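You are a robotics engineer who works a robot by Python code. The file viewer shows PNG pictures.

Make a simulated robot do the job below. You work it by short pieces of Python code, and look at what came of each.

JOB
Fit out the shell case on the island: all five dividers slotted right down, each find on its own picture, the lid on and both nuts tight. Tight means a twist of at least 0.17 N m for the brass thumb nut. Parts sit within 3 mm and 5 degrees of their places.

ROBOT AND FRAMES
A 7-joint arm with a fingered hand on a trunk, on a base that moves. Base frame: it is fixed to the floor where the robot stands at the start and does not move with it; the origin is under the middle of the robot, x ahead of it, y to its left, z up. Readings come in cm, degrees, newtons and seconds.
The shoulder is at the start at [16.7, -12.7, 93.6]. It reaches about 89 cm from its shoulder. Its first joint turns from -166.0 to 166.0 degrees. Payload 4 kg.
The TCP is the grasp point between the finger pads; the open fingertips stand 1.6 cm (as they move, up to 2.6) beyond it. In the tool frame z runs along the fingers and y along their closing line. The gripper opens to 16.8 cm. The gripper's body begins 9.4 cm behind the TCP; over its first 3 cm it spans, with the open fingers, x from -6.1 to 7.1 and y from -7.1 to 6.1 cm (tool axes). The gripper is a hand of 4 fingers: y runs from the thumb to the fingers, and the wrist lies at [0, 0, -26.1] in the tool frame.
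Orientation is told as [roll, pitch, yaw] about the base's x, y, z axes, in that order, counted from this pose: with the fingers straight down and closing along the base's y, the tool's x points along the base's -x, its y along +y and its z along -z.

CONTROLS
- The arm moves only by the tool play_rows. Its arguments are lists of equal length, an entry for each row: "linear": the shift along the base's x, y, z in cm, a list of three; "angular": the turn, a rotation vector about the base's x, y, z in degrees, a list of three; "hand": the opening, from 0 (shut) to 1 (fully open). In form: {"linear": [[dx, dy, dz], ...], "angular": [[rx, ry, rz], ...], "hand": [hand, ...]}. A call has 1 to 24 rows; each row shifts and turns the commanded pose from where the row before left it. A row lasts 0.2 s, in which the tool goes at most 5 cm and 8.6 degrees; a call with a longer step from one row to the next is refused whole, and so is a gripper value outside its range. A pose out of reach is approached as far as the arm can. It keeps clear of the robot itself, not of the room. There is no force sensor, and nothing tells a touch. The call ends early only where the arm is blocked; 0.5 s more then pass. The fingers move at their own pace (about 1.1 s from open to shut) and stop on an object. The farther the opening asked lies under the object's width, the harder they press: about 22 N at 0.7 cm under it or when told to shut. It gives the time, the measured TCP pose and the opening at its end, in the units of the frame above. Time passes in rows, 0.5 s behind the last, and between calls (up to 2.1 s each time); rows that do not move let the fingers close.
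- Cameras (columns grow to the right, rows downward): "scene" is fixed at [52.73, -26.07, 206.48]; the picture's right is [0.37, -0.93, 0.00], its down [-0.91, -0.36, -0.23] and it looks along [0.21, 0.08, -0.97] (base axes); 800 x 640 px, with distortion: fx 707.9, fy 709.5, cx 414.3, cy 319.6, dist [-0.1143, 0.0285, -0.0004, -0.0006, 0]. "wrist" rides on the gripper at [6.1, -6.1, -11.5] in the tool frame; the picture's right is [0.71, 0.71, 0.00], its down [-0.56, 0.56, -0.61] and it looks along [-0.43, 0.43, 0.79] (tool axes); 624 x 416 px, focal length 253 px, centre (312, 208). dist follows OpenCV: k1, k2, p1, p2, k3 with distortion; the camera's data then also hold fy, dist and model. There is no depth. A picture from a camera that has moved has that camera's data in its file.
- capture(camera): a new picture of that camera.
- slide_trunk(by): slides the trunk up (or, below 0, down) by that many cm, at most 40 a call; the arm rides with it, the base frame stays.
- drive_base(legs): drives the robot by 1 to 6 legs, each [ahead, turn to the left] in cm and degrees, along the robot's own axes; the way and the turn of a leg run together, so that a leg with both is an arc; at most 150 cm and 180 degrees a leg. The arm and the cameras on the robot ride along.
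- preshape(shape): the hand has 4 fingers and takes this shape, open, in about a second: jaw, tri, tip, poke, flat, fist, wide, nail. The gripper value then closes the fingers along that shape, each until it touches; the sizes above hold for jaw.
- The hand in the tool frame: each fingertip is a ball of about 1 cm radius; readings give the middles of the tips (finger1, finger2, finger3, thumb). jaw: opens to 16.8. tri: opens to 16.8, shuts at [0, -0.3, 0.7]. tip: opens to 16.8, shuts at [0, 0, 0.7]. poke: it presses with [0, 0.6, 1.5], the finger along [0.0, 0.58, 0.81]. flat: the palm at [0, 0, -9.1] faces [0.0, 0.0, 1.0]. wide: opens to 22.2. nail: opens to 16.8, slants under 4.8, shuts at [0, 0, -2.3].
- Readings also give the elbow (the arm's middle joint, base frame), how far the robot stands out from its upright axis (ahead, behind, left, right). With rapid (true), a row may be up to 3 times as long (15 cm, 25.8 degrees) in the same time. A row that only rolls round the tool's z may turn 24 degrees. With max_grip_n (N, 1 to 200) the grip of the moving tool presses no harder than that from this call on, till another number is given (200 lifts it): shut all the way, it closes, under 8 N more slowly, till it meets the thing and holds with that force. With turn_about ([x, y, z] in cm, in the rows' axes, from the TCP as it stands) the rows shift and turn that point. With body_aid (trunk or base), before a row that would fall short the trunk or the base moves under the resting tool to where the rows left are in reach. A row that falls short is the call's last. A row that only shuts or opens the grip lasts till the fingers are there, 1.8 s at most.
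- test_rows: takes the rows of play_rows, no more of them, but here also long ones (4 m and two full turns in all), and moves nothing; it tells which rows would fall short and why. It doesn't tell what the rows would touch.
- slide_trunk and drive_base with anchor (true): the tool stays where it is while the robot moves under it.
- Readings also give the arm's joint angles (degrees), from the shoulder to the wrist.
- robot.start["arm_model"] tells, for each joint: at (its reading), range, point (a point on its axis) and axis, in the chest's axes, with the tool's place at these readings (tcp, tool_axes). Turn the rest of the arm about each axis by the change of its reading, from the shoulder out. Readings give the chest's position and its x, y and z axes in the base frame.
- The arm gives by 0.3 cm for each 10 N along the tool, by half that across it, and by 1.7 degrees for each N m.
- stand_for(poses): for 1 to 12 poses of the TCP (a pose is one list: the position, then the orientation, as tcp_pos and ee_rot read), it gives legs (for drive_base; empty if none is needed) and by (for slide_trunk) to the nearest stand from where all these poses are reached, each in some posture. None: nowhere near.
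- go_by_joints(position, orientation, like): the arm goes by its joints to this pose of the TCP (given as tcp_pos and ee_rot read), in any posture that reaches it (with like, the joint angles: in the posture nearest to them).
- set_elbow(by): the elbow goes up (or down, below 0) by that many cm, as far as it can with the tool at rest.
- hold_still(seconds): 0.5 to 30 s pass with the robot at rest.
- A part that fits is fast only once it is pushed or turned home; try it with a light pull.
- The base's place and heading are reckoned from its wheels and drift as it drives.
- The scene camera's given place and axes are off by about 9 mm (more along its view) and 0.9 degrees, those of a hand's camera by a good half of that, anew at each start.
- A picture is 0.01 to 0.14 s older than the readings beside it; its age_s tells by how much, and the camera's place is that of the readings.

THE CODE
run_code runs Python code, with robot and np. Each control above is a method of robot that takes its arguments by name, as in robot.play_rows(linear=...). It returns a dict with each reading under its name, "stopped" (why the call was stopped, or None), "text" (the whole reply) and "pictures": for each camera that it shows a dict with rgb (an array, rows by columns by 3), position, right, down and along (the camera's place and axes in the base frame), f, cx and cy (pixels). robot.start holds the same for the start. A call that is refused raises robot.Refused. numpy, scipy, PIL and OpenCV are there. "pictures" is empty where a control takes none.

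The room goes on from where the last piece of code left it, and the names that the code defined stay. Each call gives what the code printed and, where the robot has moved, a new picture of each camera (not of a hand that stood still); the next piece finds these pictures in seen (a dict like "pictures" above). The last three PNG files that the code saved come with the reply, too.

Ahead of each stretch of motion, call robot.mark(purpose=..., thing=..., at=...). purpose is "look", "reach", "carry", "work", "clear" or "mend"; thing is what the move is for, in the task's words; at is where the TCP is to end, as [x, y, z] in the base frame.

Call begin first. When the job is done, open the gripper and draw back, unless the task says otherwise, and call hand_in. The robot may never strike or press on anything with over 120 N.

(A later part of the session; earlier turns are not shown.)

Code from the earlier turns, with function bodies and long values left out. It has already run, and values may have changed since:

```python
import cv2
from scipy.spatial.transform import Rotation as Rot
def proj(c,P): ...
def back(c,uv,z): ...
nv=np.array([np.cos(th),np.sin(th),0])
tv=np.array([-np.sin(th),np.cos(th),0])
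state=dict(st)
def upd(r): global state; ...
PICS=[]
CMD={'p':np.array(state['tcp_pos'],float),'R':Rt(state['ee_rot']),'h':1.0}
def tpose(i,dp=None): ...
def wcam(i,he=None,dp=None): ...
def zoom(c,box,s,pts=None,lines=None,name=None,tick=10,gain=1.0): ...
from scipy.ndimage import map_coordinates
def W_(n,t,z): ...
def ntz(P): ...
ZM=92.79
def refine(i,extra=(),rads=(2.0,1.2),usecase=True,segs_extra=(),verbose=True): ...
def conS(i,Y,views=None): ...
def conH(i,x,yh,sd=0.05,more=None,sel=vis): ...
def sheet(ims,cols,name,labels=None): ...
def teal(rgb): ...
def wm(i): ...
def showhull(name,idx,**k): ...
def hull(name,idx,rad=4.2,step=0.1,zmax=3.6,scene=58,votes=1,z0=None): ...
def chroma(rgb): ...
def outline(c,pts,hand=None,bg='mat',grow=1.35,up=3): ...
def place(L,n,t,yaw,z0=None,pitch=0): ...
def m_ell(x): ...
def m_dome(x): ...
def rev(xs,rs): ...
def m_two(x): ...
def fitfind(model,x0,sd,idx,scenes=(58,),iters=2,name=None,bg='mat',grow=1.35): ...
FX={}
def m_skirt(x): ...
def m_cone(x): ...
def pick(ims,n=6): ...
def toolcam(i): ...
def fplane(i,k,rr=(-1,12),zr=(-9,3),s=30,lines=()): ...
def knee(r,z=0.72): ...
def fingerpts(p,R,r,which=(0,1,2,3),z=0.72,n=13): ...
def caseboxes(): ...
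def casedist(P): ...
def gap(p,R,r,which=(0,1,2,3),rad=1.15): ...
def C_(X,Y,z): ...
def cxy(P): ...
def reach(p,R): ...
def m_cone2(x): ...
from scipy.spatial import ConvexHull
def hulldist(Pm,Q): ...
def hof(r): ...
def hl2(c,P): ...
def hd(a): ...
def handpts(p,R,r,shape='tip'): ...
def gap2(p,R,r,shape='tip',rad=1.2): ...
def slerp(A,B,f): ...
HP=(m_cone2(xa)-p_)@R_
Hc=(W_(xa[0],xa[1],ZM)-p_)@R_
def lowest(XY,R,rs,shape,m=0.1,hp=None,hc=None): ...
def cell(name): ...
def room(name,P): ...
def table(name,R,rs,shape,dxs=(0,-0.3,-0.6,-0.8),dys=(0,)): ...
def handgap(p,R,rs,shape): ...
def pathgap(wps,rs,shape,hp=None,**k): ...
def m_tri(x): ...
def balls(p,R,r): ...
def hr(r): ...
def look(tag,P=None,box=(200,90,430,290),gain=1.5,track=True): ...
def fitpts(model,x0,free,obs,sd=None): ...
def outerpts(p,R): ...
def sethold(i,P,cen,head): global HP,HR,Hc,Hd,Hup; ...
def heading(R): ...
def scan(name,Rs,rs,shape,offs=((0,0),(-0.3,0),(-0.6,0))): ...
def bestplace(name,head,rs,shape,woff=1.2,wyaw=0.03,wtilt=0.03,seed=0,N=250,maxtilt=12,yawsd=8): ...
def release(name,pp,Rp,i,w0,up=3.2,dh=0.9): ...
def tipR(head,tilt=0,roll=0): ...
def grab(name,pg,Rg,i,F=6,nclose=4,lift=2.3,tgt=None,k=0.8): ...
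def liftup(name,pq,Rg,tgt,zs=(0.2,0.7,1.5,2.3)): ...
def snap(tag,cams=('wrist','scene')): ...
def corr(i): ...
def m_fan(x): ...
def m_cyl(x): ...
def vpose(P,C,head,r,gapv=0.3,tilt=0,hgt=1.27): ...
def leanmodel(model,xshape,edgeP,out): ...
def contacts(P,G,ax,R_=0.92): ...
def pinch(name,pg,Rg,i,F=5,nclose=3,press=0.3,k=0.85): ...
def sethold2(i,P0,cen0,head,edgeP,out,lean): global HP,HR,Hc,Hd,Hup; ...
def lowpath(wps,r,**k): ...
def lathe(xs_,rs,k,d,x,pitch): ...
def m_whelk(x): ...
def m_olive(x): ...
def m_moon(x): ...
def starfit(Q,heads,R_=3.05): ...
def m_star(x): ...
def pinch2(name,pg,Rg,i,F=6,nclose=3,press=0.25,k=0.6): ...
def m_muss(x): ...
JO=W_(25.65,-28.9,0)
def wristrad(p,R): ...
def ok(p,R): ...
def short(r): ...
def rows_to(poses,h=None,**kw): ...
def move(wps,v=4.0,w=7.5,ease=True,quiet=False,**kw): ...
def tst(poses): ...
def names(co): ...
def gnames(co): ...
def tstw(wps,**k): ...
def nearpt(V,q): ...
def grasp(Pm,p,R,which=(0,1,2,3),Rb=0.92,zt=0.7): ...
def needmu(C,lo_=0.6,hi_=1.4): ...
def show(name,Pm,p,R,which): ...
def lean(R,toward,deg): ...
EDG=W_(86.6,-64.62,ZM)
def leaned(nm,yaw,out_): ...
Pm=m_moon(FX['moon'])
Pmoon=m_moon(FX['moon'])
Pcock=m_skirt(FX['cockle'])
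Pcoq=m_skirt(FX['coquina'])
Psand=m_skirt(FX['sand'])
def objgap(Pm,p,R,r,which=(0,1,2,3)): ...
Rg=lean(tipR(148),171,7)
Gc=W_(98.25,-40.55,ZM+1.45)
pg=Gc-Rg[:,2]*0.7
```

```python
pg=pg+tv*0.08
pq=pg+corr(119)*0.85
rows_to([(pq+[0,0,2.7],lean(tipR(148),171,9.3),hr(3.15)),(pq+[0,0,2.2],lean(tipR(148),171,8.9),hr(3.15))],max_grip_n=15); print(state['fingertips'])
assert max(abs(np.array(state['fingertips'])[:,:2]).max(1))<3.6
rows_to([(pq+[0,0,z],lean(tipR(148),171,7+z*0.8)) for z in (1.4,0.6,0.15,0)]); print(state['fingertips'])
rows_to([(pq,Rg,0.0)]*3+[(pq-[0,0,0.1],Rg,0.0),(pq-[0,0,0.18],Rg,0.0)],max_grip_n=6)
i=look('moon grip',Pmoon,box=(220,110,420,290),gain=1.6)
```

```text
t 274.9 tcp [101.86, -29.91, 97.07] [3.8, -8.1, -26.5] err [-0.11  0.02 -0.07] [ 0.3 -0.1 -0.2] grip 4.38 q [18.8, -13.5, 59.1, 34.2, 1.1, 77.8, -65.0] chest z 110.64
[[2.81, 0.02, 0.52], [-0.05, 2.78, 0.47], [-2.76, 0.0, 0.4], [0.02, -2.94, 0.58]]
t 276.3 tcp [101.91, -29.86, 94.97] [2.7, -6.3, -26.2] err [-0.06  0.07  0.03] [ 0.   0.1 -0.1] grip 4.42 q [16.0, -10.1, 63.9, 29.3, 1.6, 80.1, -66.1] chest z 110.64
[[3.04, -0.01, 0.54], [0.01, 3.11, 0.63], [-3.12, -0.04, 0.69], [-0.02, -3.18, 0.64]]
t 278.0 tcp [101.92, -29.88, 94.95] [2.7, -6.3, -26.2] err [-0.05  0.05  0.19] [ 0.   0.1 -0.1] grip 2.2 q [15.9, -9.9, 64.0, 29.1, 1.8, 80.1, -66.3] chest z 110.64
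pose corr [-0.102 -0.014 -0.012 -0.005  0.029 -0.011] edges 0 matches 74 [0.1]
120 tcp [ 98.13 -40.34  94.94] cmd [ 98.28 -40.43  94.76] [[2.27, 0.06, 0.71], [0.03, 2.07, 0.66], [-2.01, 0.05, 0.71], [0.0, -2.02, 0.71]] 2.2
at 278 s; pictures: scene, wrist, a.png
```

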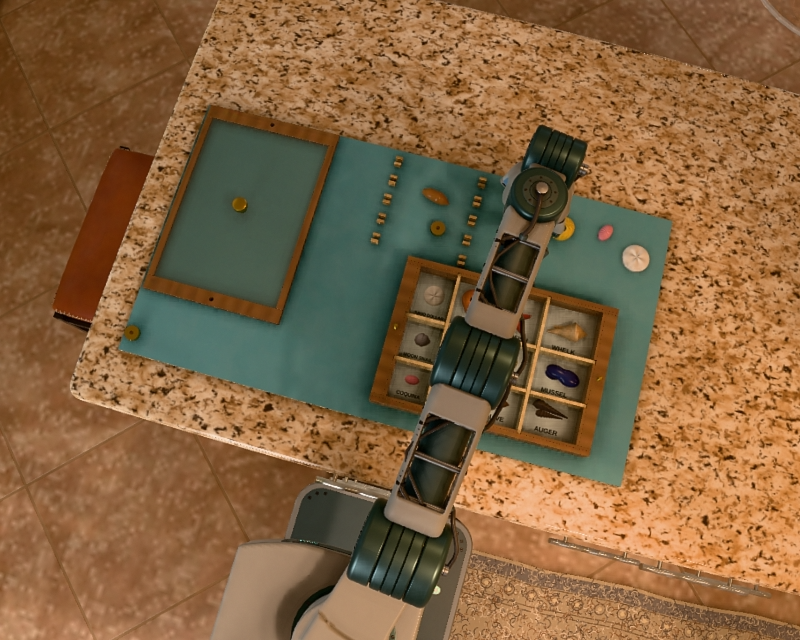

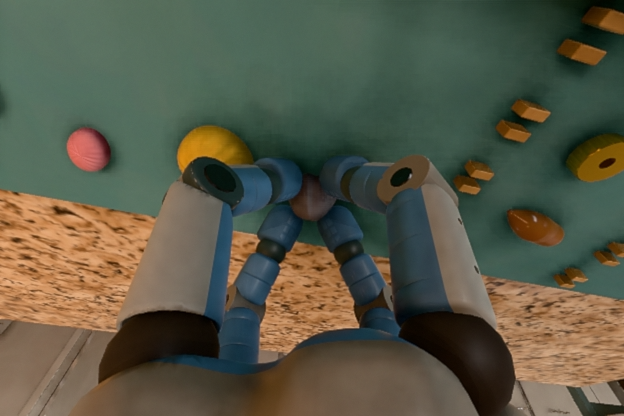

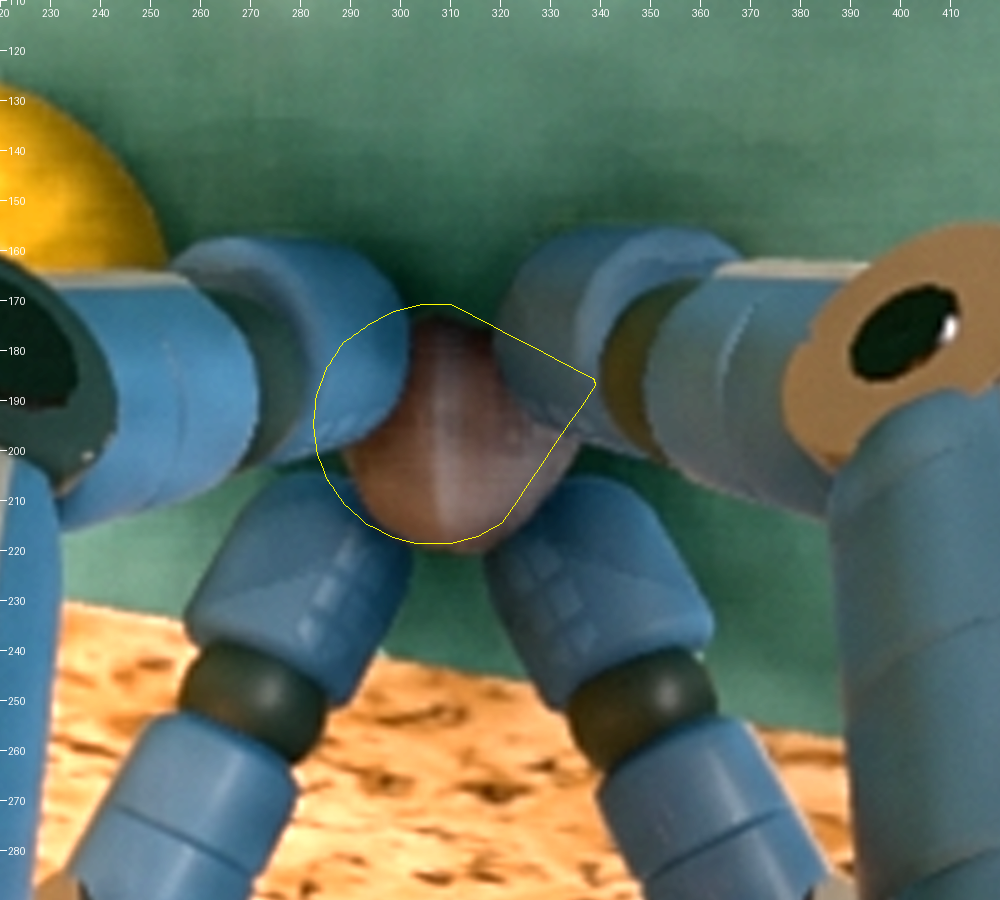

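```python
xmo=FX['moon'].copy(); xmo[:3]=[98.25,-40.3,103]; Pm=m_moon(xmo)
sethold(120,Pm,W_(98.25,-40.3,0),103); print(Hc)
pp,Rp=bestplace('moon',90,[2.1,2.6],'jaw',yawsd=15,wyaw=0.005)
liftup('moon snail',pq,Rg,'moon',zs=(0.0,0.3,0.8))
rows_to([(pq+[0,0,1.6]-nv*0.3,lean(tipR(148),171,7.5)),(pq+[0,0,2.6]-nv*0.9,lean(tipR(148),171,8))])
i=look('moon lifted','held',box=(220,110,420,290),gain=1.6)
```

```text
[0.15566225 0.00238268 2.14381424]
moon x [ 0.17  0.07  0.06 -0.07  0.04] heading 90 eul [  3.  -6. -39.] tcp [-0.45 11.9  97.88] drop 2.17 room [2.38 1.12 1.45 1.03] cost 2.19
t 279.0 tcp [101.84, -29.97, 95.64] [2.6, -6.5, -26.3] err [-0.13 -0.04 -0.1 ] [-0.2  0.  -0.2] grip 2.2 q [14.9, -8.6, 64.2, 27.1, 2.1, 81.8, -66.9] chest z 110.63
t 279.7 tcp [100.79, -29.87, 97.45] [3.3, -7.0, -26.3] err [-0.28  0.16 -0.09] [ 0.3  0.3 -0.1] grip 2.2 q [19.7, -14.5, 56.8, 37.4, 1.2, 78.2, -64.8] chest z 110.63
pose corr [-0.013 -0.056  0.029 -0.03  -0.007 -0.058] edges 0 matches 111 [0.11]
121 tcp [ 97.09 -40.4   97.46] cmd [ 97.38 -40.43  97.54] [[2.27, 0.06, 0.71], [0.03, 2.07, 0.66], [-2.01, 0.05, 0.71], [0.0, -2.02, 0.71]] 2.2
at 280 s; pictures: scene, wrist, a.png
```

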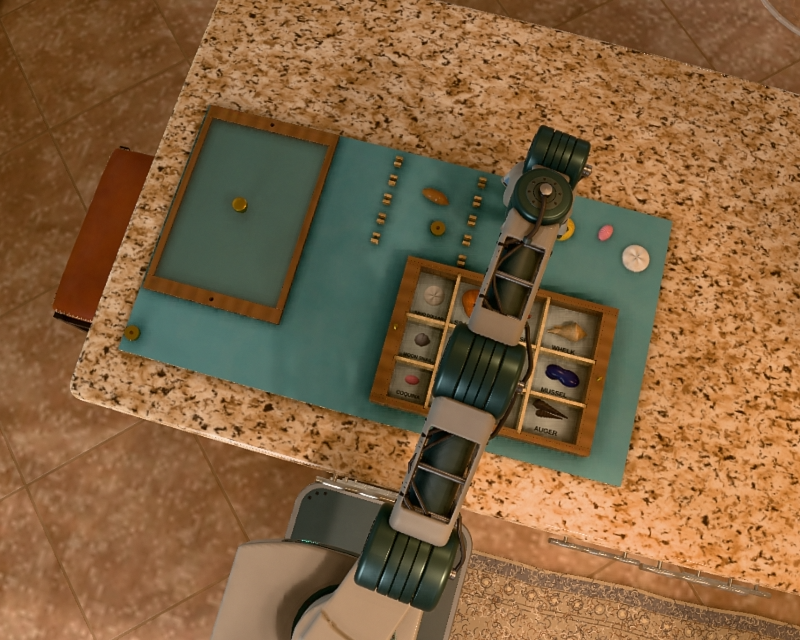

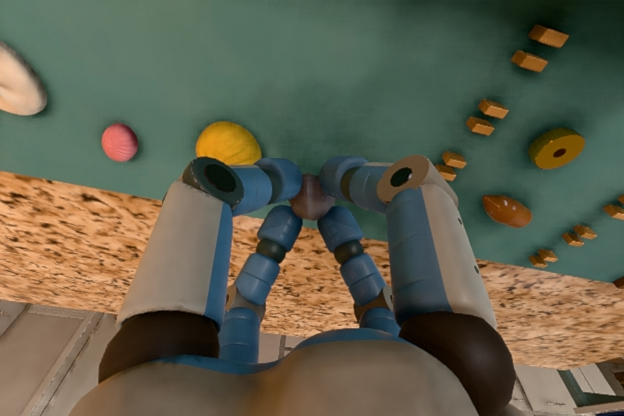

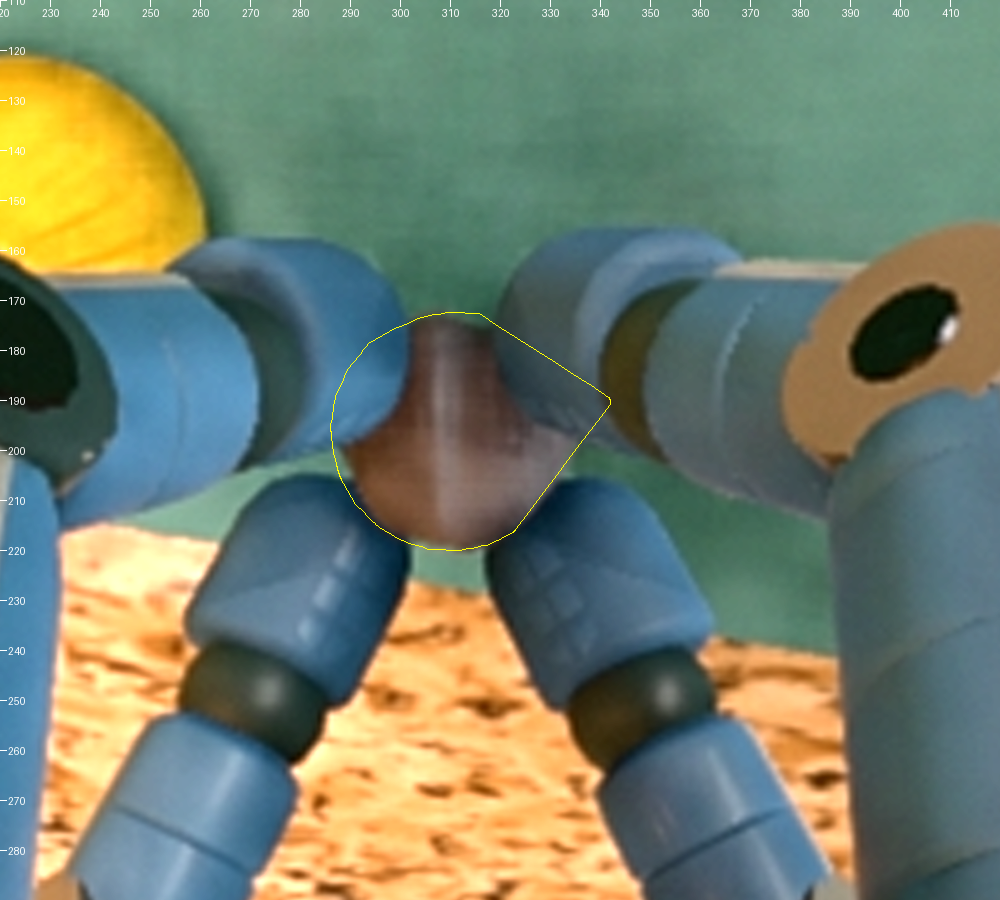

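```python
pp,Rp=bestplace('moon',90,[2.1,2.48],'jaw',yawsd=15,wyaw=0.003,wtilt=0.015)
wps=[(W_(91,-38,101),slerp(CMD['R'],Rp,0.3),None,3.0),(pp+[0,0,4.0]+nv*3-tv*1.5,Rp,None,4.0),(pp+[0,0,1.8],Rp,None,2.0)]
print(pathgap(wps,[2.2],'jaw',HP),tstw(wps))
robot.mark(purpose='carry',thing='moon snail',at=pp.round(1).tolist())
assert min(pathgap(wps,[2.2],'jaw',HP))>0.8
move(wps)
i=look('moon over','held',box=(220,90,420,270),gain=1.4)
```

```text
moon x [ 2.08 -0.5  -0.33 -0.07  0.1 ] heading 92 eul [  3.  -7. -37.] tcp [-0.46 11.97 97.67] drop 1.97 room [2.37 1.12 1.52 0.97] cost 2.01
[6.8, 5.7, 4.5, 2.5, 2.5, 2.9, 3.0, 2.6, 1.6, 1.2] (10, 'every row is in reach')
t 282.2 tcp [74.91, -20.71, 99.13] [2.6, -7.1, -36.8] err [-0.09 -0.05 -0.34] [-0.1 -0.2  0.1] grip 2.17 q [37.8, -61.6, 5.7, 114.3, 9.1, 54.4, -31.9] chest z 110.41
pose corr [-0.049 -0.068  0.019  0.054  0.048  0.01 ] edges 170 matches 22 [0.4, 0.15]
122 tcp [ 72.29 -28.54  99.14] cmd [ 72.42 -28.39  99.47] [[2.27, 0.06, 0.71], [0.03, 2.07, 0.66], [-2.01, 0.05, 0.71], [0.0, -2.02, 0.71]] 2.17
at 282 s; pictures: scene, wrist, a.png
```

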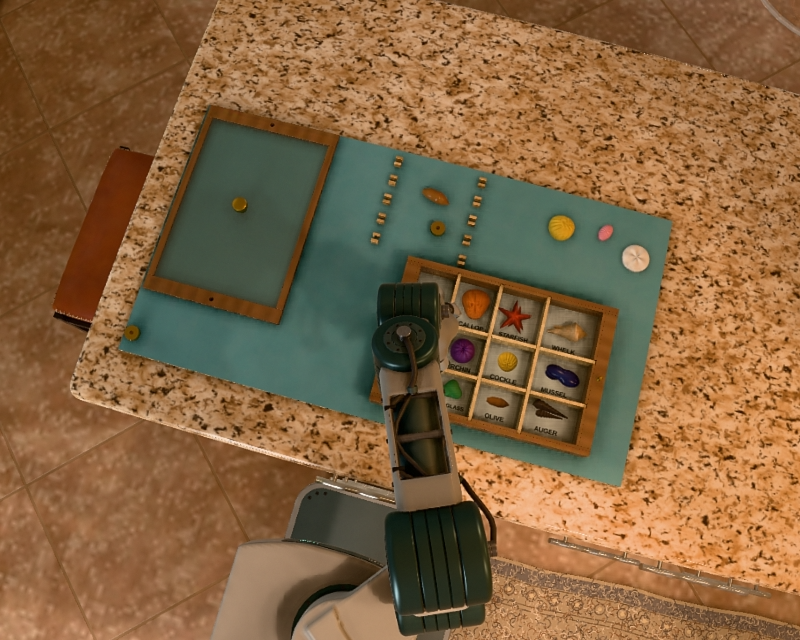

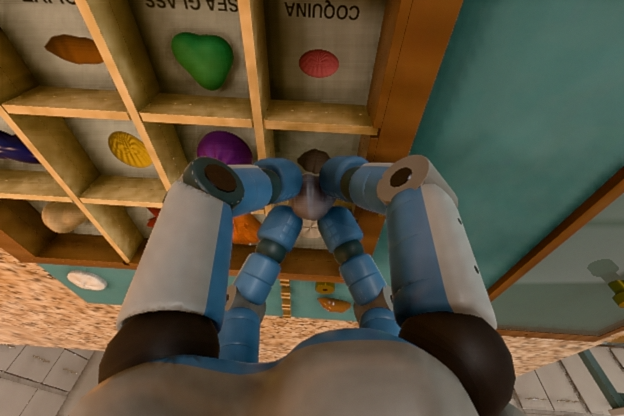

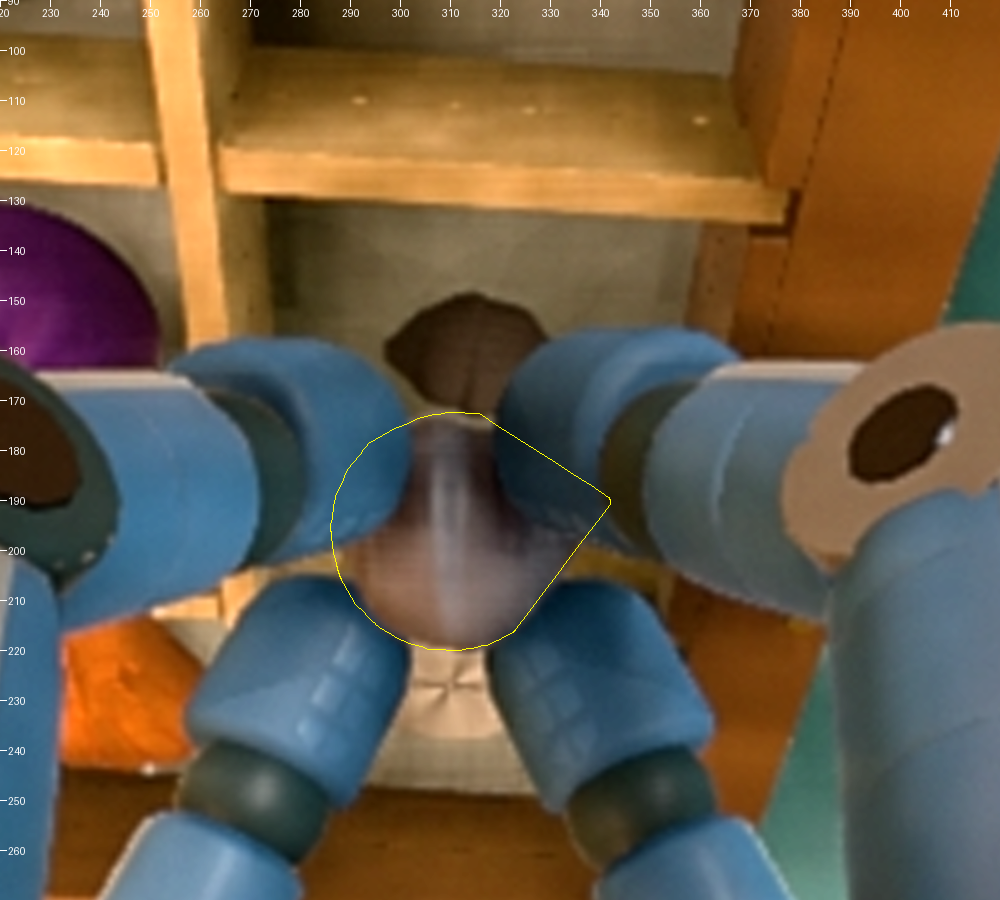

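```python
release('moon snail',pp,Rp,122,2.2,dh=0.85)
i=look('moon down',None,box=(220,70,420,250),gain=1.4)
```

```text
t 283.2 tcp [75.05, -20.49, 97.79] [2.6, -7.0, -36.8] err [-0.04  0.04 -0.15] [-0.  -0.1  0.1] grip 2.18 q [37.6, -61.6, 7.2, 115.3, 8.6, 52.0, -31.0] chest z 110.41
t 284.7 tcp [74.95, -20.52, 101.03] [2.6, -7.0, -36.8] err [-0.14  0.01 -0.11] [-0.  -0.1  0.1] grip 2.94 q [36.8, -60.9, 4.1, 112.3, 10.0, 58.0, -32.6] chest z 110.41
pose corr [-0.028 -0.005  0.002  0.055 -0.017 -0.026] edges 175 matches 33 [0.31, 0.11]
123 tcp [ 72.38 -28.25 101.  ] cmd [ 72.53 -28.27 101.14] [[2.53, -0.02, 0.72], [-0.01, 2.5, 0.65], [-2.54, -0.01, 0.65], [-0.01, -2.42, 0.66]] 2.94
at 285 s; pictures: scene, wrist, a.png
```

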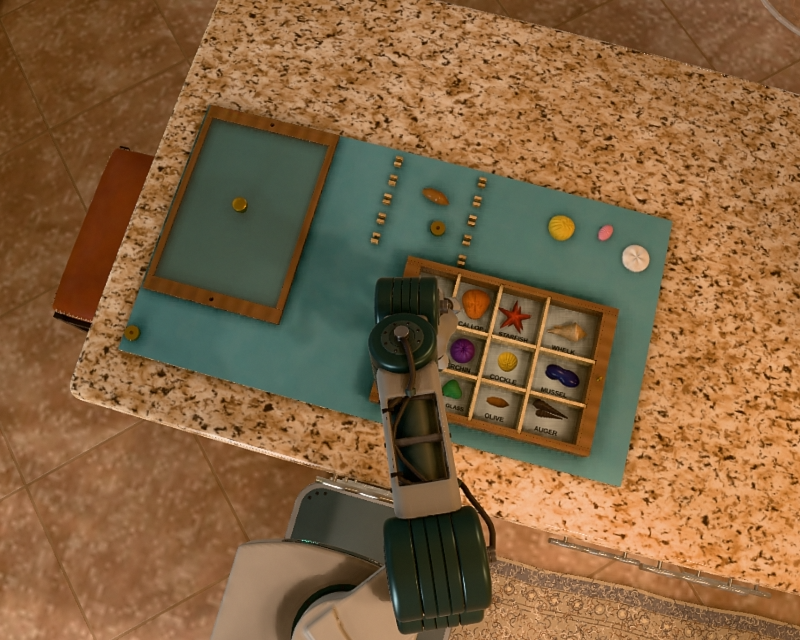

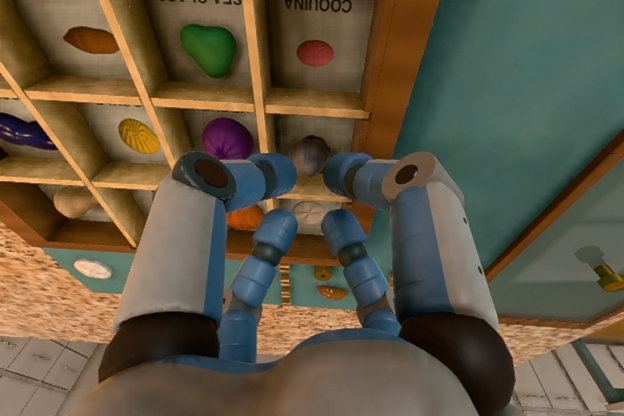

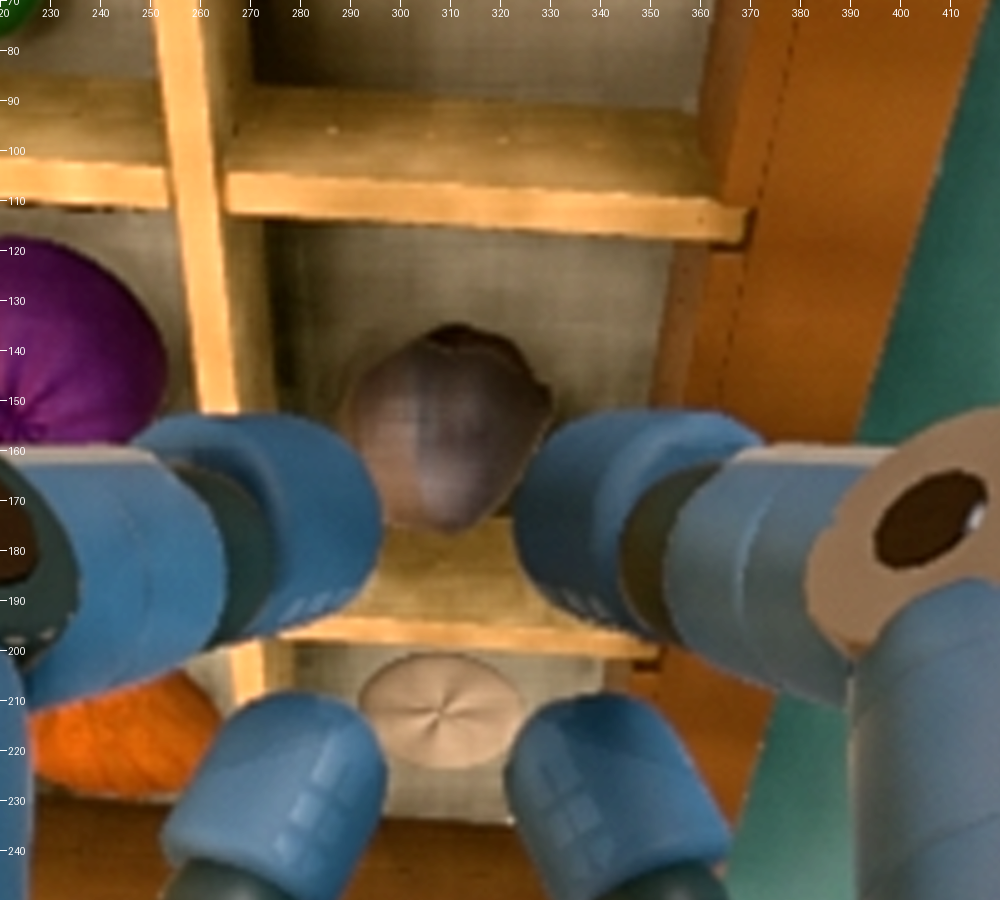

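```python
ims=[]
for nm,Pm in (('coq',Pcoq),('cock',Pcock),('olive',m_olive(FX['olive'])),('nut',m_cyl(FX['nut1']))):
    for k in (119,120,121):
        cc=wcam(k); uv=proj(cc,Pm); m_=uv.mean(0); ims.append(zoom(cc,(m_[0]-42,m_[1]-42,m_[0]+42,m_[1]+42),3.6,lines=[(hl2(cc,Pm),'yellow')],gain=1.5,tick=20))
cc=wcam(119); m_=proj(cc,Psand).mean(0)
sheet(ims,3,'a.png')
```

```text
at 285 s; pictures: a.png
```

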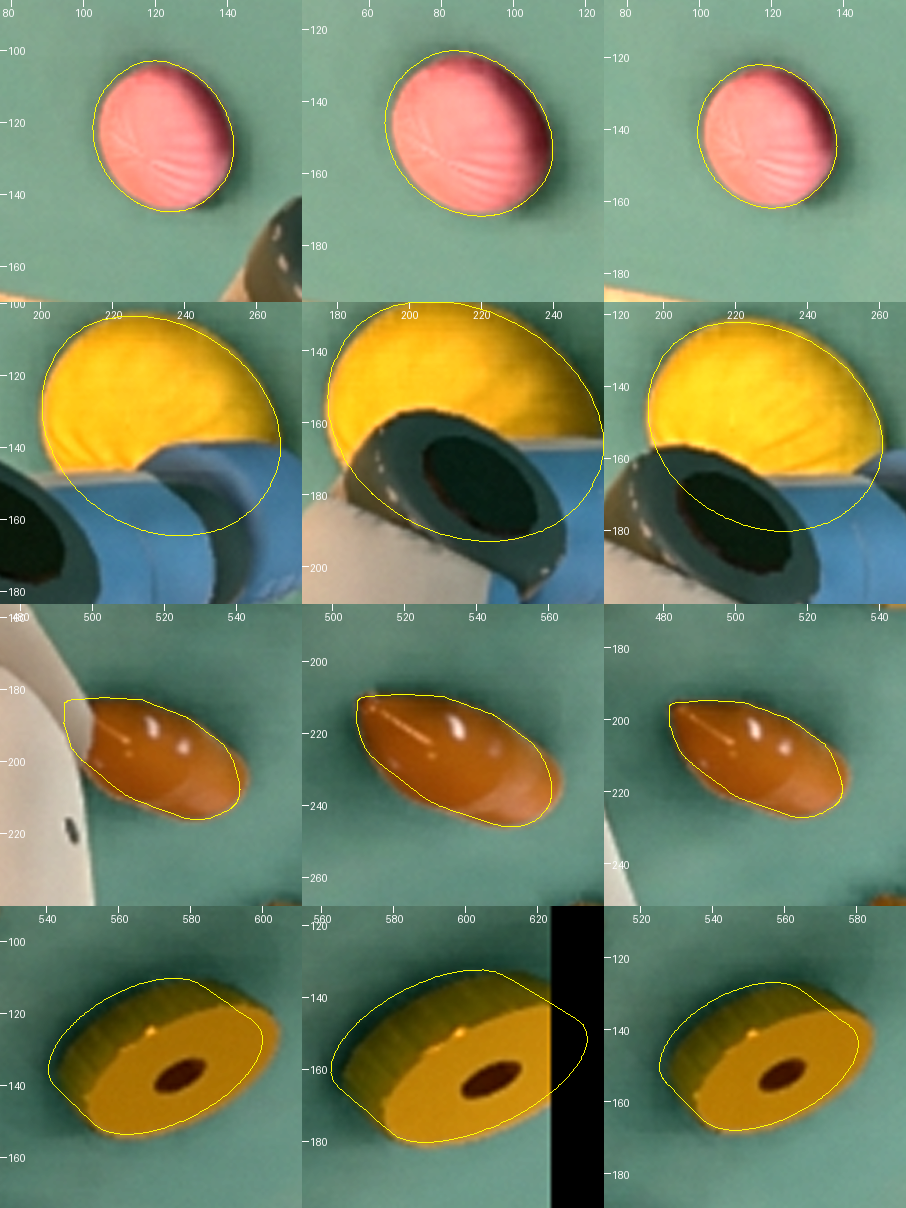

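```python
def radial(p): d=(p-JO); return np.degrees(np.arctan2(d@tv,d@nv))+180
def wrap(a): return (a+180)%360-180
def jawV(Cn,th,d,r,hb=1.28,rad=69.6,amin=0,fix=None):
    """pose of the jaw whose finger1+thumb pair stands d behind the point Cn, pushing toward heading th"""
    M=Cn-hd(th)*d; s_=r/np.sqrt(2); ph0=radial(M)
    for a in np.arange(amin,35,0.25):
        rel=wrap(th-ph0); lim=np.degrees(np.arcsin(min(1,0.10/(2*s_*np.sin(np.radians(max(a,0.1)))))))
        ph=ph0+np.sign(rel)*max(0,abs(rel)-lim)
        if a<8: ph=ph0+wrap(ph-ph0)*max(0,(a-4)/4)
        if fix is not None: ph=fix
        R_=lean(tipR(th-45),ph,a); B=np.array([[r,0,0.7],[0,-r,0.7]])@R_.T
        p_=M-B.mean(0); p_[2]=ZM+hb-B[:,2].min()
        if wristrad(p_,R_)[0]<=rad: break
    return p_,R_,a,round(abs(B[0,2]-B[1,2]),2)
def curve(C0,segs):
    """segs: (length, heading at the end); returns points and headings"""
    out=[]; Cn=C0[0].copy(); th=C0[1]
    for L,t1 in segs:
        Cn=Cn+hd((th+t1)/2)*L; th=t1; out.append((Cn.copy(),th))
    return out
Cq=W_(98.67,-53.75,0); rq=1.63
segs=[(0.0,153),(0.5,153),(0.9,155),(1.0,160),(1.0,167),(1.0,175),(1.0,183),(0.9,191),(0.9,199),(0.9,207),(0.7,214),(0.4,218)]
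PQ=[]
for Cn,th in curve((Cq,153),segs):
    p_,R_,a,dz=jawV(Cn,th,1.68,rq); PQ.append((p_,R_)); print(ntz(Cn)[:2],th,'lean',a,'dz',dz,'tcp',ntz(p_),round(handgap(p_,R_,[rq],'jaw'),1),objgap(Psand,p_,R_,rq),objgap(Pcock,p_,R_,rq))
print([round(np.degrees(Rot.from_matrix(PQ[k+1][1]@PQ[k][1].T).magnitude()),1) for k in range(len(PQ)-1)])
p0,R_,a,_=jawV(Cq,153,2.35,rq); print(a,ntz(p0),objgap(Pcoq,p0,R_,rq),objgap(Pcoq,*PQ[0],rq))
print(tst([(W_(88,-45,102),lean(tipR(120),165,14)),(p0+[0,0,3.0]-hd(-27)*1.0,R_),(p0,R_)]+PQ))
```

```text
[ 98.67 -53.75] 153 lean 22.75 dz 0.1 tcp [100.86 -54.91  95.21] 8.8 2.16 3.33
[ 98.22 -53.52] 153 lean 21.5 dz 0.1 tcp [100.43 -54.69  95.19] 8.4 2.16 3.16
[ 97.42 -53.13] 155 lean 19.5 dz 0.08 tcp [ 99.7  -54.23  95.15] 7.8 2.2 2.85
[ 96.49 -52.75] 160 lean 17.25 dz 0.02 tcp [ 98.91 -53.63  95.09] 7.3 2.36 2.45
[ 95.53 -52.46] 167 lean 15.0 dz 0.06 tcp [ 98.08 -53.03  95.07] 7.0 2.61 2.2
[ 94.55 -52.31] 175 lean 12.75 dz 0.1 tcp [ 97.19 -52.5   95.05] 6.7 2.86 2.16
[ 93.55 -52.29] 183 lean 10.5 dz 0.1 tcp [ 96.23 -52.11  95.01] 6.0 3.07 1.84
[ 92.65 -52.4 ] 191 lean 8.5 dz 0.1 tcp [ 95.32 -51.84  94.98] 4.8 3.27 1.58
[ 91.78 -52.63] 199 lean 6.25 dz 0.12 tcp [ 94.38 -51.69  94.94] 3.8 3.47 1.7
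[ 90.95 -52.98] 207 lean 4.25 dz 0.12 tcp [ 93.43 -51.68  94.89] 2.9 3.62 2.23
[ 90.35 -53.34] 214 lean 2.75 dz 0.09 tcp [ 92.67 -51.74  94.85] 2.3 3.73 2.89
[ 90.03 -53.57] 218 lean 2.0 dz 0.07 tcp [ 92.24 -51.82  94.83] 2.0 3.76 3.35
[np.float64(1.3), np.float64(2.8), np.float64(5.5), np.float64(7.3), np.float64(8.3), np.float64(8.3), np.float64(8.2), np.float64(8.4), np.float64(8.3), np.float64(7.2), np.float64(4.1)]
24.25 [101.43 -55.2   95.23] 0.45 0.08
every row is in reach
at 285 s; pictures: scene, wrist
```

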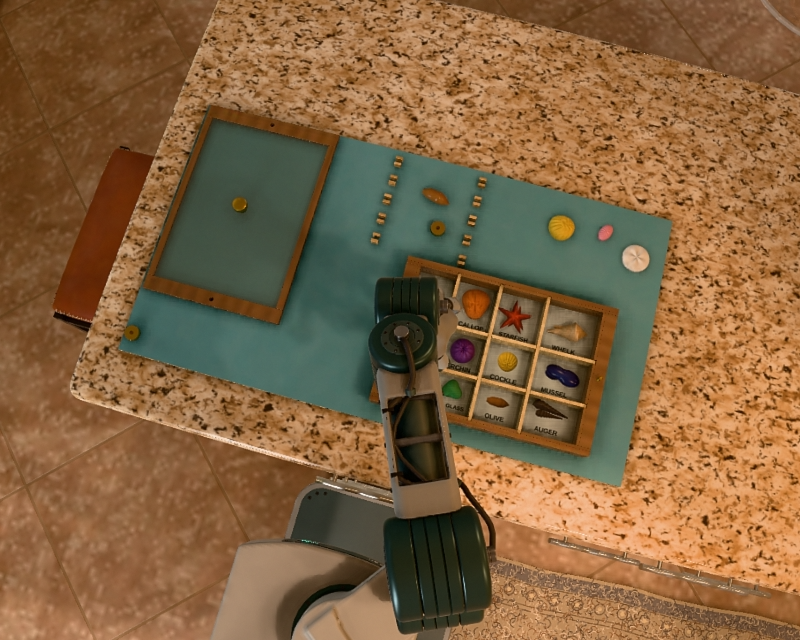

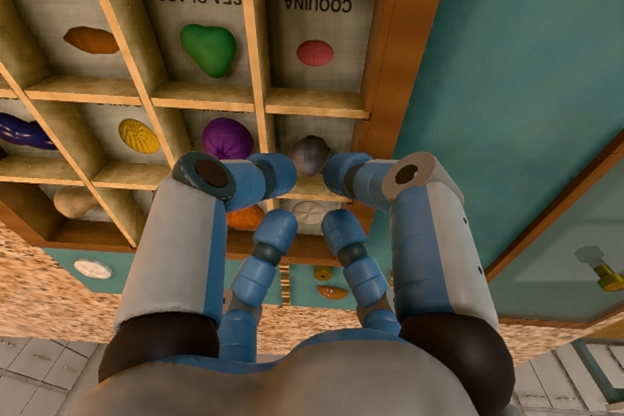

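```python
p0,Rq0,a,_=jawV(Cq,153,2.35,rq)
robot.mark(purpose='reach',thing='coquina',at=p0.round(1).tolist())
wps=[(W_(78,-33,102),slerp(CMD['R'],Rq0,0.2),None),(W_(92,-47.5,100.5),slerp(CMD['R'],Rq0,0.75),hr(rq)),(p0+[0,0,2.0]-hd(-27)*0.4,Rq0,hr(rq),2.8)]
print(pathgap(wps,[2.5],'jaw',v=4.5),tstw(wps,v=4.5))
move(wps,v=4.5,max_grip_n=15)
i=look('coquina pre',Pcoq,box=(220,70,420,250),gain=1.5)
```

```text
[3.0, 3.2, 3.4, 2.7, 2.1, 2.6, 4.2, 4.9, 5.5, 6.5, 7.8, 8.6] (12, 'every row is in reach')
t 287.5 tcp [106.08, -44.18, 97.17] [19.4, -14.8, -68.3] err [-0.19 -0.03 -0.06] [ 0.2 -0.   0.3] grip 1.47 q [30.3, -16.1, 57.1, 41.8, 4.0, 56.9, -37.0] chest z 110.38
pose corr [-0.049  0.043 -0.034  0.02   0.009 -0.025] edges 0 matches 69 [0.09]
124 tcp [100.79 -54.96  97.08] cmd [101.07 -55.02  97.23] [[1.63, 0.04, 0.62], [-0.01, 1.6, 0.68], [-1.66, -0.02, 0.61], [0.0, -1.73, 0.77]] 1.47
at 287 s; pictures: scene, wrist, a.png
```

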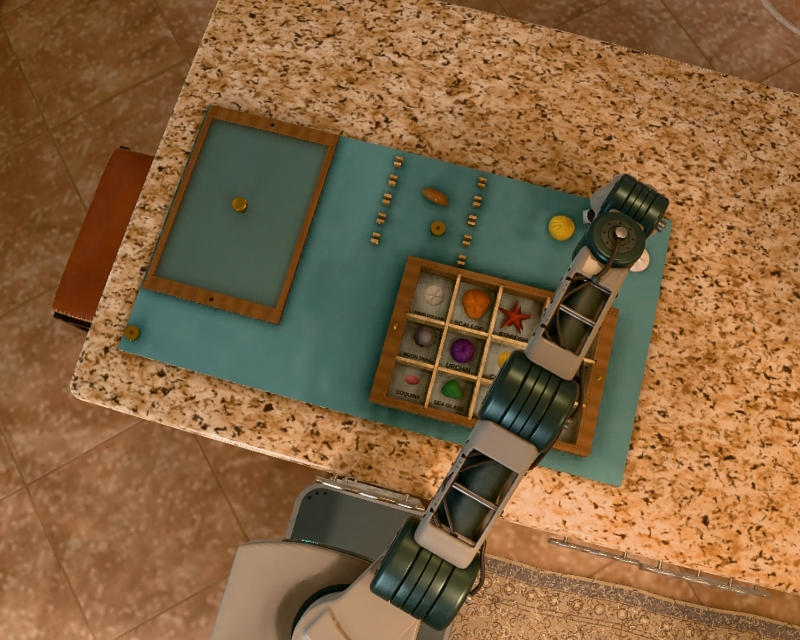

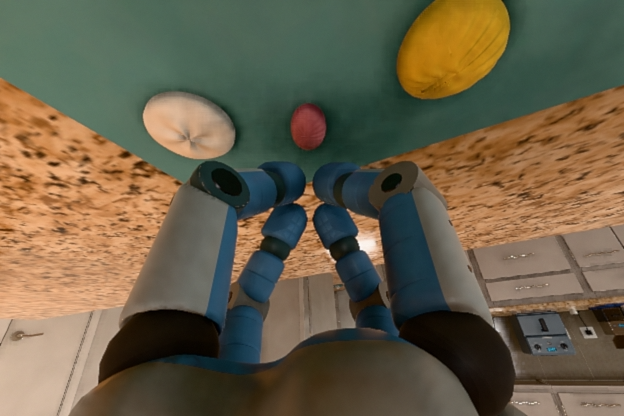

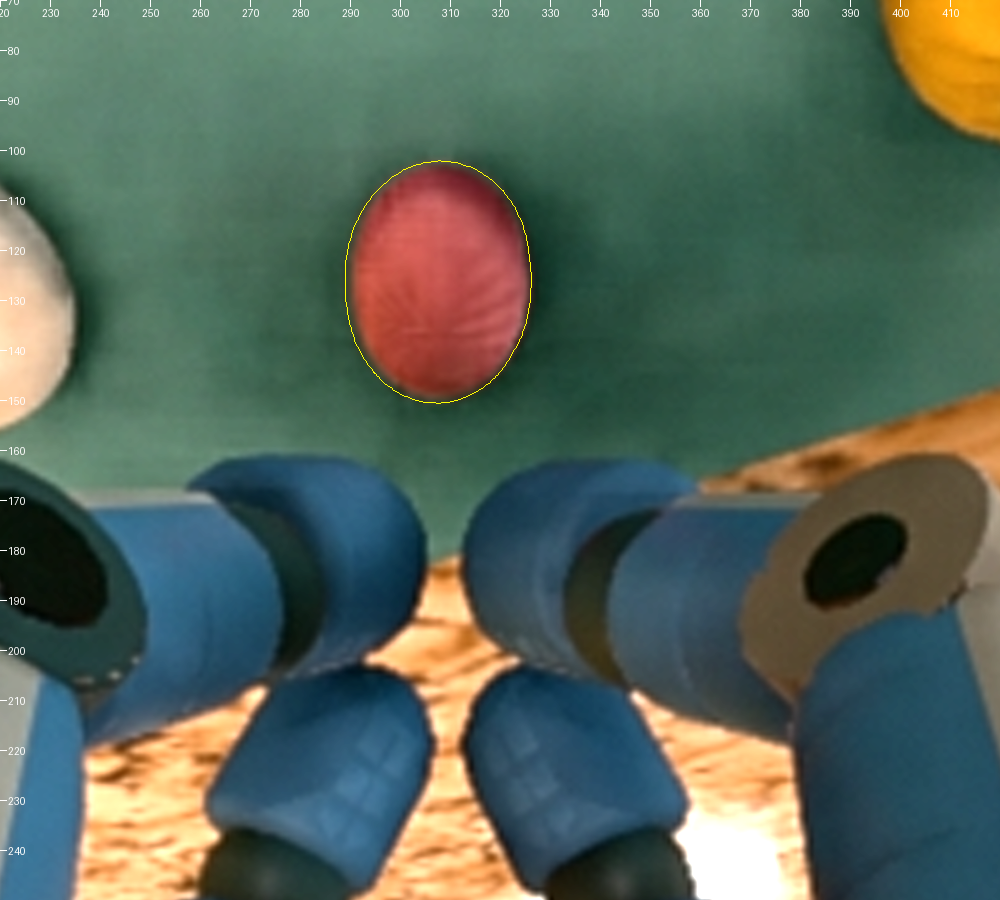

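```python
bb=corr(124)*np.array([0.6,0.6,0.65])
rows_to([(p0+bb+[0,0,1.0],Rq0),(p0+bb+[0,0,0.3],Rq0),(p0+bb,Rq0)]); print(state['fingertips'])
snap('coq low'); j=len(PICS)-1; refine(j,verbose=False); print(ntz(tpose(j)[0]-p0))
robot.mark(purpose='work',thing='coquina',at=PQ[-1][0].round(1).tolist())
assert abs(tpose(j)[0][2]-p0[2])<0.15
bz=np.array([0,0,bb[2]])
rows_to([(p_+bz,R_) for p_,R_ in PQ[:6]])
x_=FX['coquina'].copy(); x_[:3]=[94.55,-52.31,175]
i=look('coquina mid',m_skirt(x_),box=(220,70,420,250),gain=1.5)
```

```text
t 288.3 tcp [106.65, -44.28, 95.3] [19.5, -14.9, -68.3] err [-0.16  0.03 -0.03] [ 0.1 -0.1  0.3] grip 1.47 q [29.4, -14.7, 60.2, 39.7, 3.7, 55.7, -37.0] chest z 110.38
[[1.63, 0.04, 0.62], [-0.01, 1.6, 0.68], [-1.66, -0.02, 0.61], [0.0, -1.73, 0.77]]
[ 0.03 -0.01 -0.  ]
t 290.0 tcp [101.99, -41.95, 95.14] [7.1, -10.6, -44.5] err [-0.16  0.1  -0.01] [-0.   0.   0.2] grip 1.46 q [27.8, -13.0, 59.3, 38.5, 0.3, 69.6, -56.0] chest z 110.38
pose corr [-0.02   0.051 -0.038  0.039  0.033  0.051] edges 0 matches 71 [0.12]
126 tcp [ 97.04 -52.36  95.1 ] cmd [ 97.19 -52.5   95.15] [[1.63, 0.04, 0.62], [-0.01, 1.6, 0.68], [-1.66, -0.02, 0.61], [0.0, -1.73, 0.77]] 1.46
at 290 s; pictures: scene, wrist, a.png
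```

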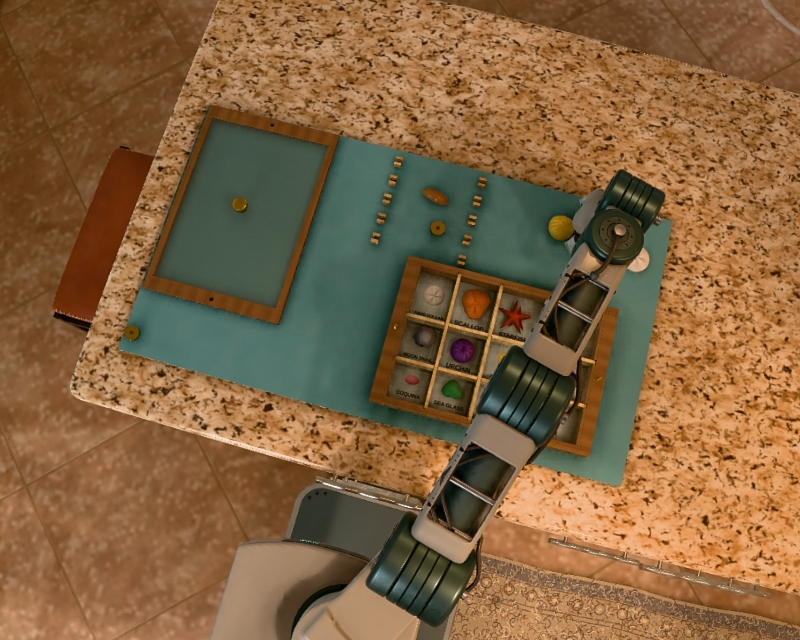

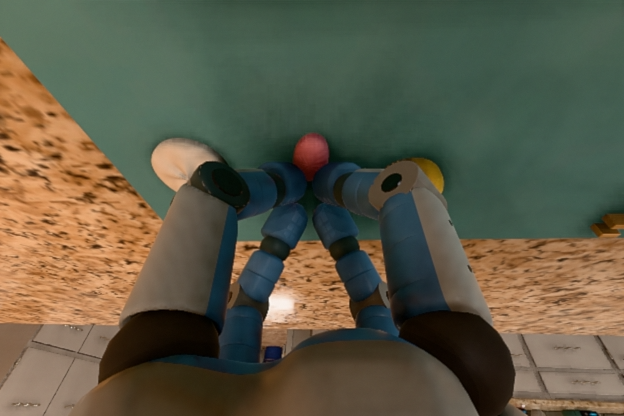

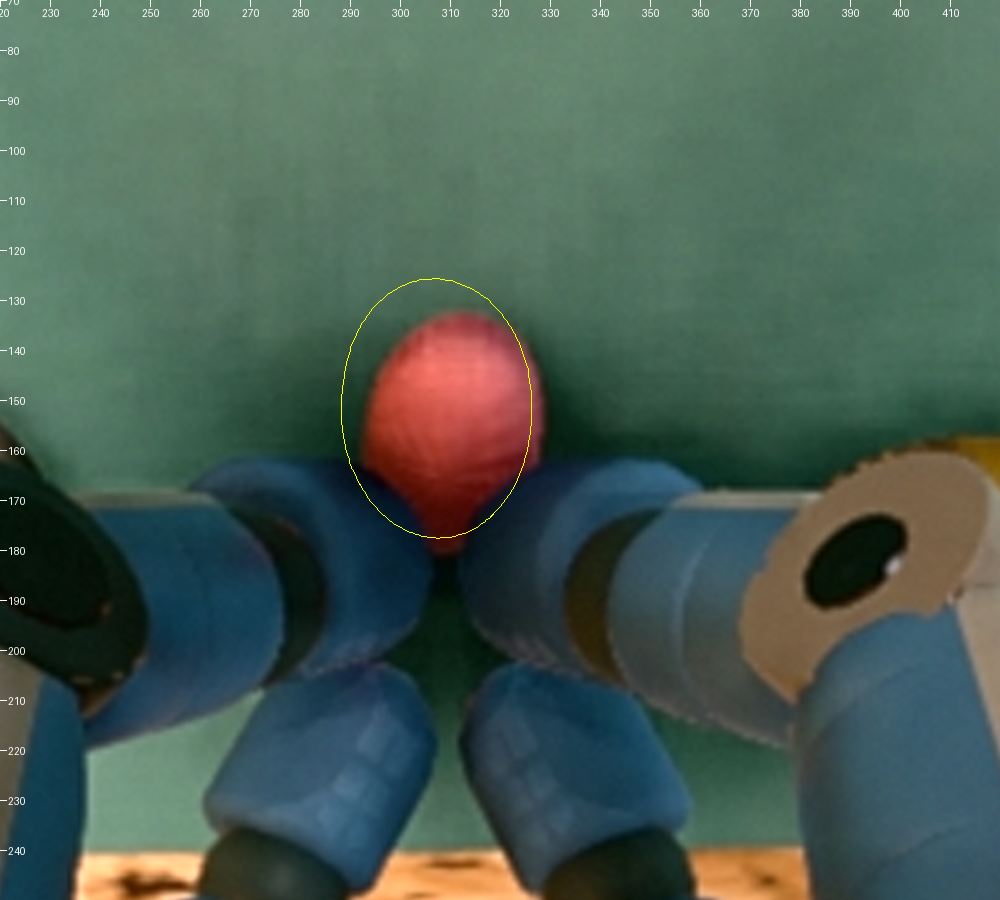

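```python
def colmask(cc,kind):
    im=cc['rgb'].astype(float); r_,g_,b_=im[...,0],im[...,1],im[...,2]
    return {'red':(r_-g_)/(r_+g_+20),'yellow':(r_-b_)/(r_+b_+20),'white':(r_-g_)/(r_+g_+20)}[kind]
def autofit(i,model,x0,free,kind='red',thr=0.0,rad=14,sd=None):
    """outline against the green mat only"""
    cc=wcam(i); M=colmask(cc,kind); im=cc['rgb'].astype(float); x=np.array(x0,float)
    for it in range(2):
        uv=proj(cc,model(x)); c0=uv[cv2.convexHull(uv.astype(np.float32),returnPoints=False)[:,0]].mean(0); E=ConvexHull(uv).equations; pts=[]
        for a in np.arange(0,360,8):
            d=np.array([np.cos(np.radians(a)),np.sin(np.radians(a))]); k=E[:,:2]@d; L=(-(E[:,:2]@c0+E[:,2])/k)[k>0].min()
            s=np.arange(max(2,L-rad),L+rad,0.25); q=c0+np.outer(s,d); v=map_coordinates(M,[q[:,1],q[:,0]],order=1)
            ix=np.where((v[:-1]>thr)&(v[1:]<=thr))[0]
            if not len(ix): continue
            e=q[ix[0]]; o=e+d*4; col=[map_coordinates(im[...,k_],[[o[1]],[o[0]]],order=1)[0] for k_ in range(3)]
            if col[1]>col[0]*1.1 and col[1]>col[2]*1.08: pts.append(e)
        x=fitpts(model,x,free,[(cc,pts)],sd=sd) if it==1 else quiet_fit(model,x,free,cc,pts,sd)
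    return x,pts
import io,contextlib
def quiet_fit(model,x,free,cc,pts,sd):
    with contextlib.redirect_stdout(io.StringIO()): return fitpts(model,x,free,[(cc,pts)],sd=sd)
xq,pts=autofit(124,m_skirt,FX['coquina'],[0,1,2,3,4]); print(xq.round(2),len(pts))
x_=xq.copy(); x_[:3]=[94.8,-52.1,165]
xq2,pts=autofit(126,m_skirt,x_,[0,1,2]); print(len(pts))
cc=wcam(126); zoom(cc,(260,110,360,210),8,lines=[(hl2(cc,m_skirt(xq2)),'yellow')],pts=np.array([back(cc,p_,ZM) for p_ in pts]),name='a.png',gain=1.5)
p_,R_=tpose(126); print([ntz(p_+R_@np.array(v)) for v in PICS[126]['state']['fingertips']])
```

```text
[ 98.65 -53.75 -25.87] [ 0.3  0.3  0.   0.   0.   0.  -0.2  0.   0.  -0.2  0.  -0.2  0.   0.   0.   0.   0.   0.   0.3  0.   0.  -0.  -0.  -0.  -0.  -0.  -0.2 -0.2 -0.   0.2 -0.
 -0.  -0.   0.2 -0.   0.   0.   0.  -0.2 -0.2  0.  -0.2 -0.2  0.   0.3 -0.   0.   0.  -0.  -0. ]
[ 98.65 -53.75 -25.87   1.67   1.07   0.69   0.22] 45
[ 94.88 -52.16 167.45] [-0.2 -0.2 -0.1 -0.1 -0.1 -0.1 -0.1 -0.  -0.  -0.   0.   0.   0.   0.  -0.  -0.  -0.   0.2 -0.  -0.  -0.  -0.2  0.   0.   0.  -0.  -0.  -0. ]
25
[array([ 96.18, -51.13,  94.2 ]), array([ 98.39, -51.37,  94.63]), array([ 98.19, -53.67,  94.8 ]), array([ 95.9 , -53.53,  94.14])]
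at 290 s; pictures: a.png
```

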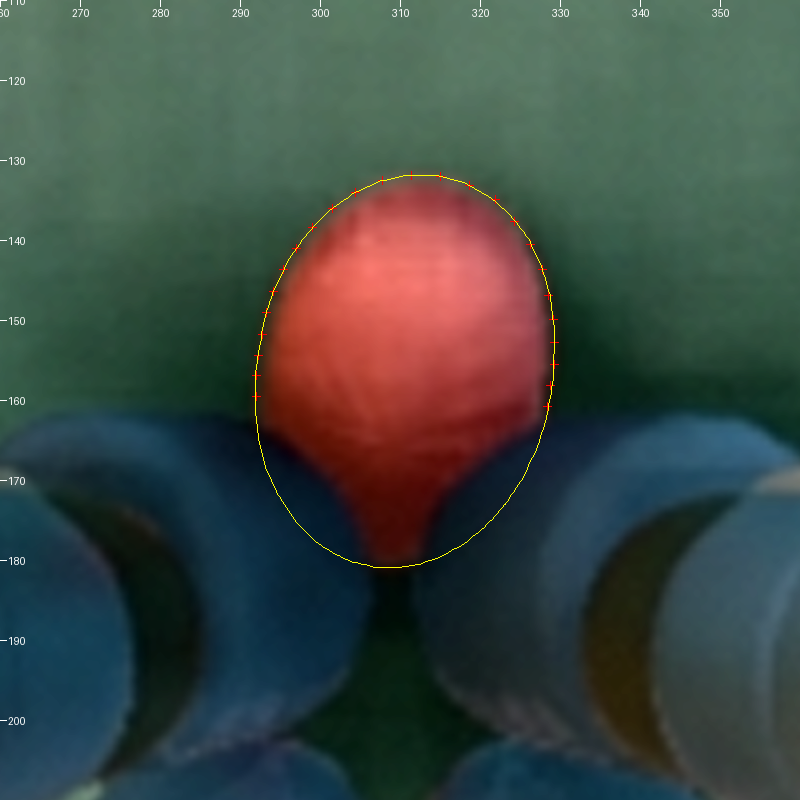

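```python
Cn=W_(94.92,-52.25,0); PQ=[]
for L,ph,th in [(0.5,169,182.5),(0.75,174,190.5),(0.8,181,198.5),(0.8,188,206.5),(0.7,195,214.5)]:
    Cn=Cn+hd(ph)*L; p_,R_,a,dz=jawV(Cn,th,1.2,rq,rad=69.7); PQ.append((p_+[0,0,0.04],R_)); print(ntz(Cn)[:2],th,a,dz,ntz(p_),round(handgap(p_,R_,[rq],'jaw'),1),objgap(Pcock,p_,R_,rq))
print([round(np.degrees(Rot.from_matrix(a_[1]@b_[1].T).magnitude()),1) for a_,b_ in zip(PQ,[(0,CMD['R'])]+PQ)])
rows_to(PQ)
x_=xq.copy(); x_[:3]=[*ntz(Cn)[:2],200]
i=look('coquina mid2',None,box=(220,70,420,250),gain=1.5)
xq2,pts=autofit(i,m_skirt,x_,[0,1,2]); cc=wcam(i); zoom(cc,(260,110,360,210),8,lines=[(hl2(cc,m_skirt(xq2)),'yellow')],name='a.png',gain=1.5)
```

```text
[ 94.43 -52.15] 182.5 11.25 0.1 [ 96.62 -52.02  95.03] 6.3 1.79
[ 93.68 -52.08] 190.5 9.5 0.1 [ 95.87 -51.64  94.99] 5.3 1.31
[ 92.88 -52.09] 198.5 7.5 0.11 [ 95.01 -51.34  94.96] 4.3 1.2
[ 92.09 -52.2 ] 206.5 5.25 0.14 [ 94.13 -51.14  94.92] 3.4 1.48
[ 91.42 -52.38] 214.5 3.5 0.11 [ 93.31 -51.04  94.87] 2.8 2.06
[np.float64(7.6), np.float64(8.2), np.float64(8.2), np.float64(8.4), np.float64(8.2)]
t 291.4 tcp [98.15, -40.87, 94.9] [-0.3, -3.4, -4.3] err [ 0.01  0.13 -0.01] [0.2 0.  0.2] grip 1.46 q [30.2, -16.5, 60.6, 35.0, 0.2, 80.9, -94.4] chest z 110.44
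pose corr [-0.064 -0.021 -0.057 -0.051  0.022 -0.138] edges 38 matches 34 [0.93, 0.22]
127 tcp [ 93.27 -50.95  94.85] cmd [ 93.31 -51.04  94.91] [[1.63, 0.04, 0.62], [-0.01, 1.6, 0.68], [-1.66, -0.02, 0.61], [0.0, -1.73, 0.77]] 1.46
[ 91.13 -52.3  195.23] [ 0.3  0.3 -3.2  0.8 -0.5 -0.5 -0.5 -0.5 -0.2 -0.2 -0.2 -0.2  0.   0.   0.   0.1  0.1  0.1  0.1 -0.1 -0.1 -0.4 -0.1 -0.4 -0.2  0.1  0.   0.   0.   0.   0. ]
at 291 s; pictures: scene, wrist, a.png
```

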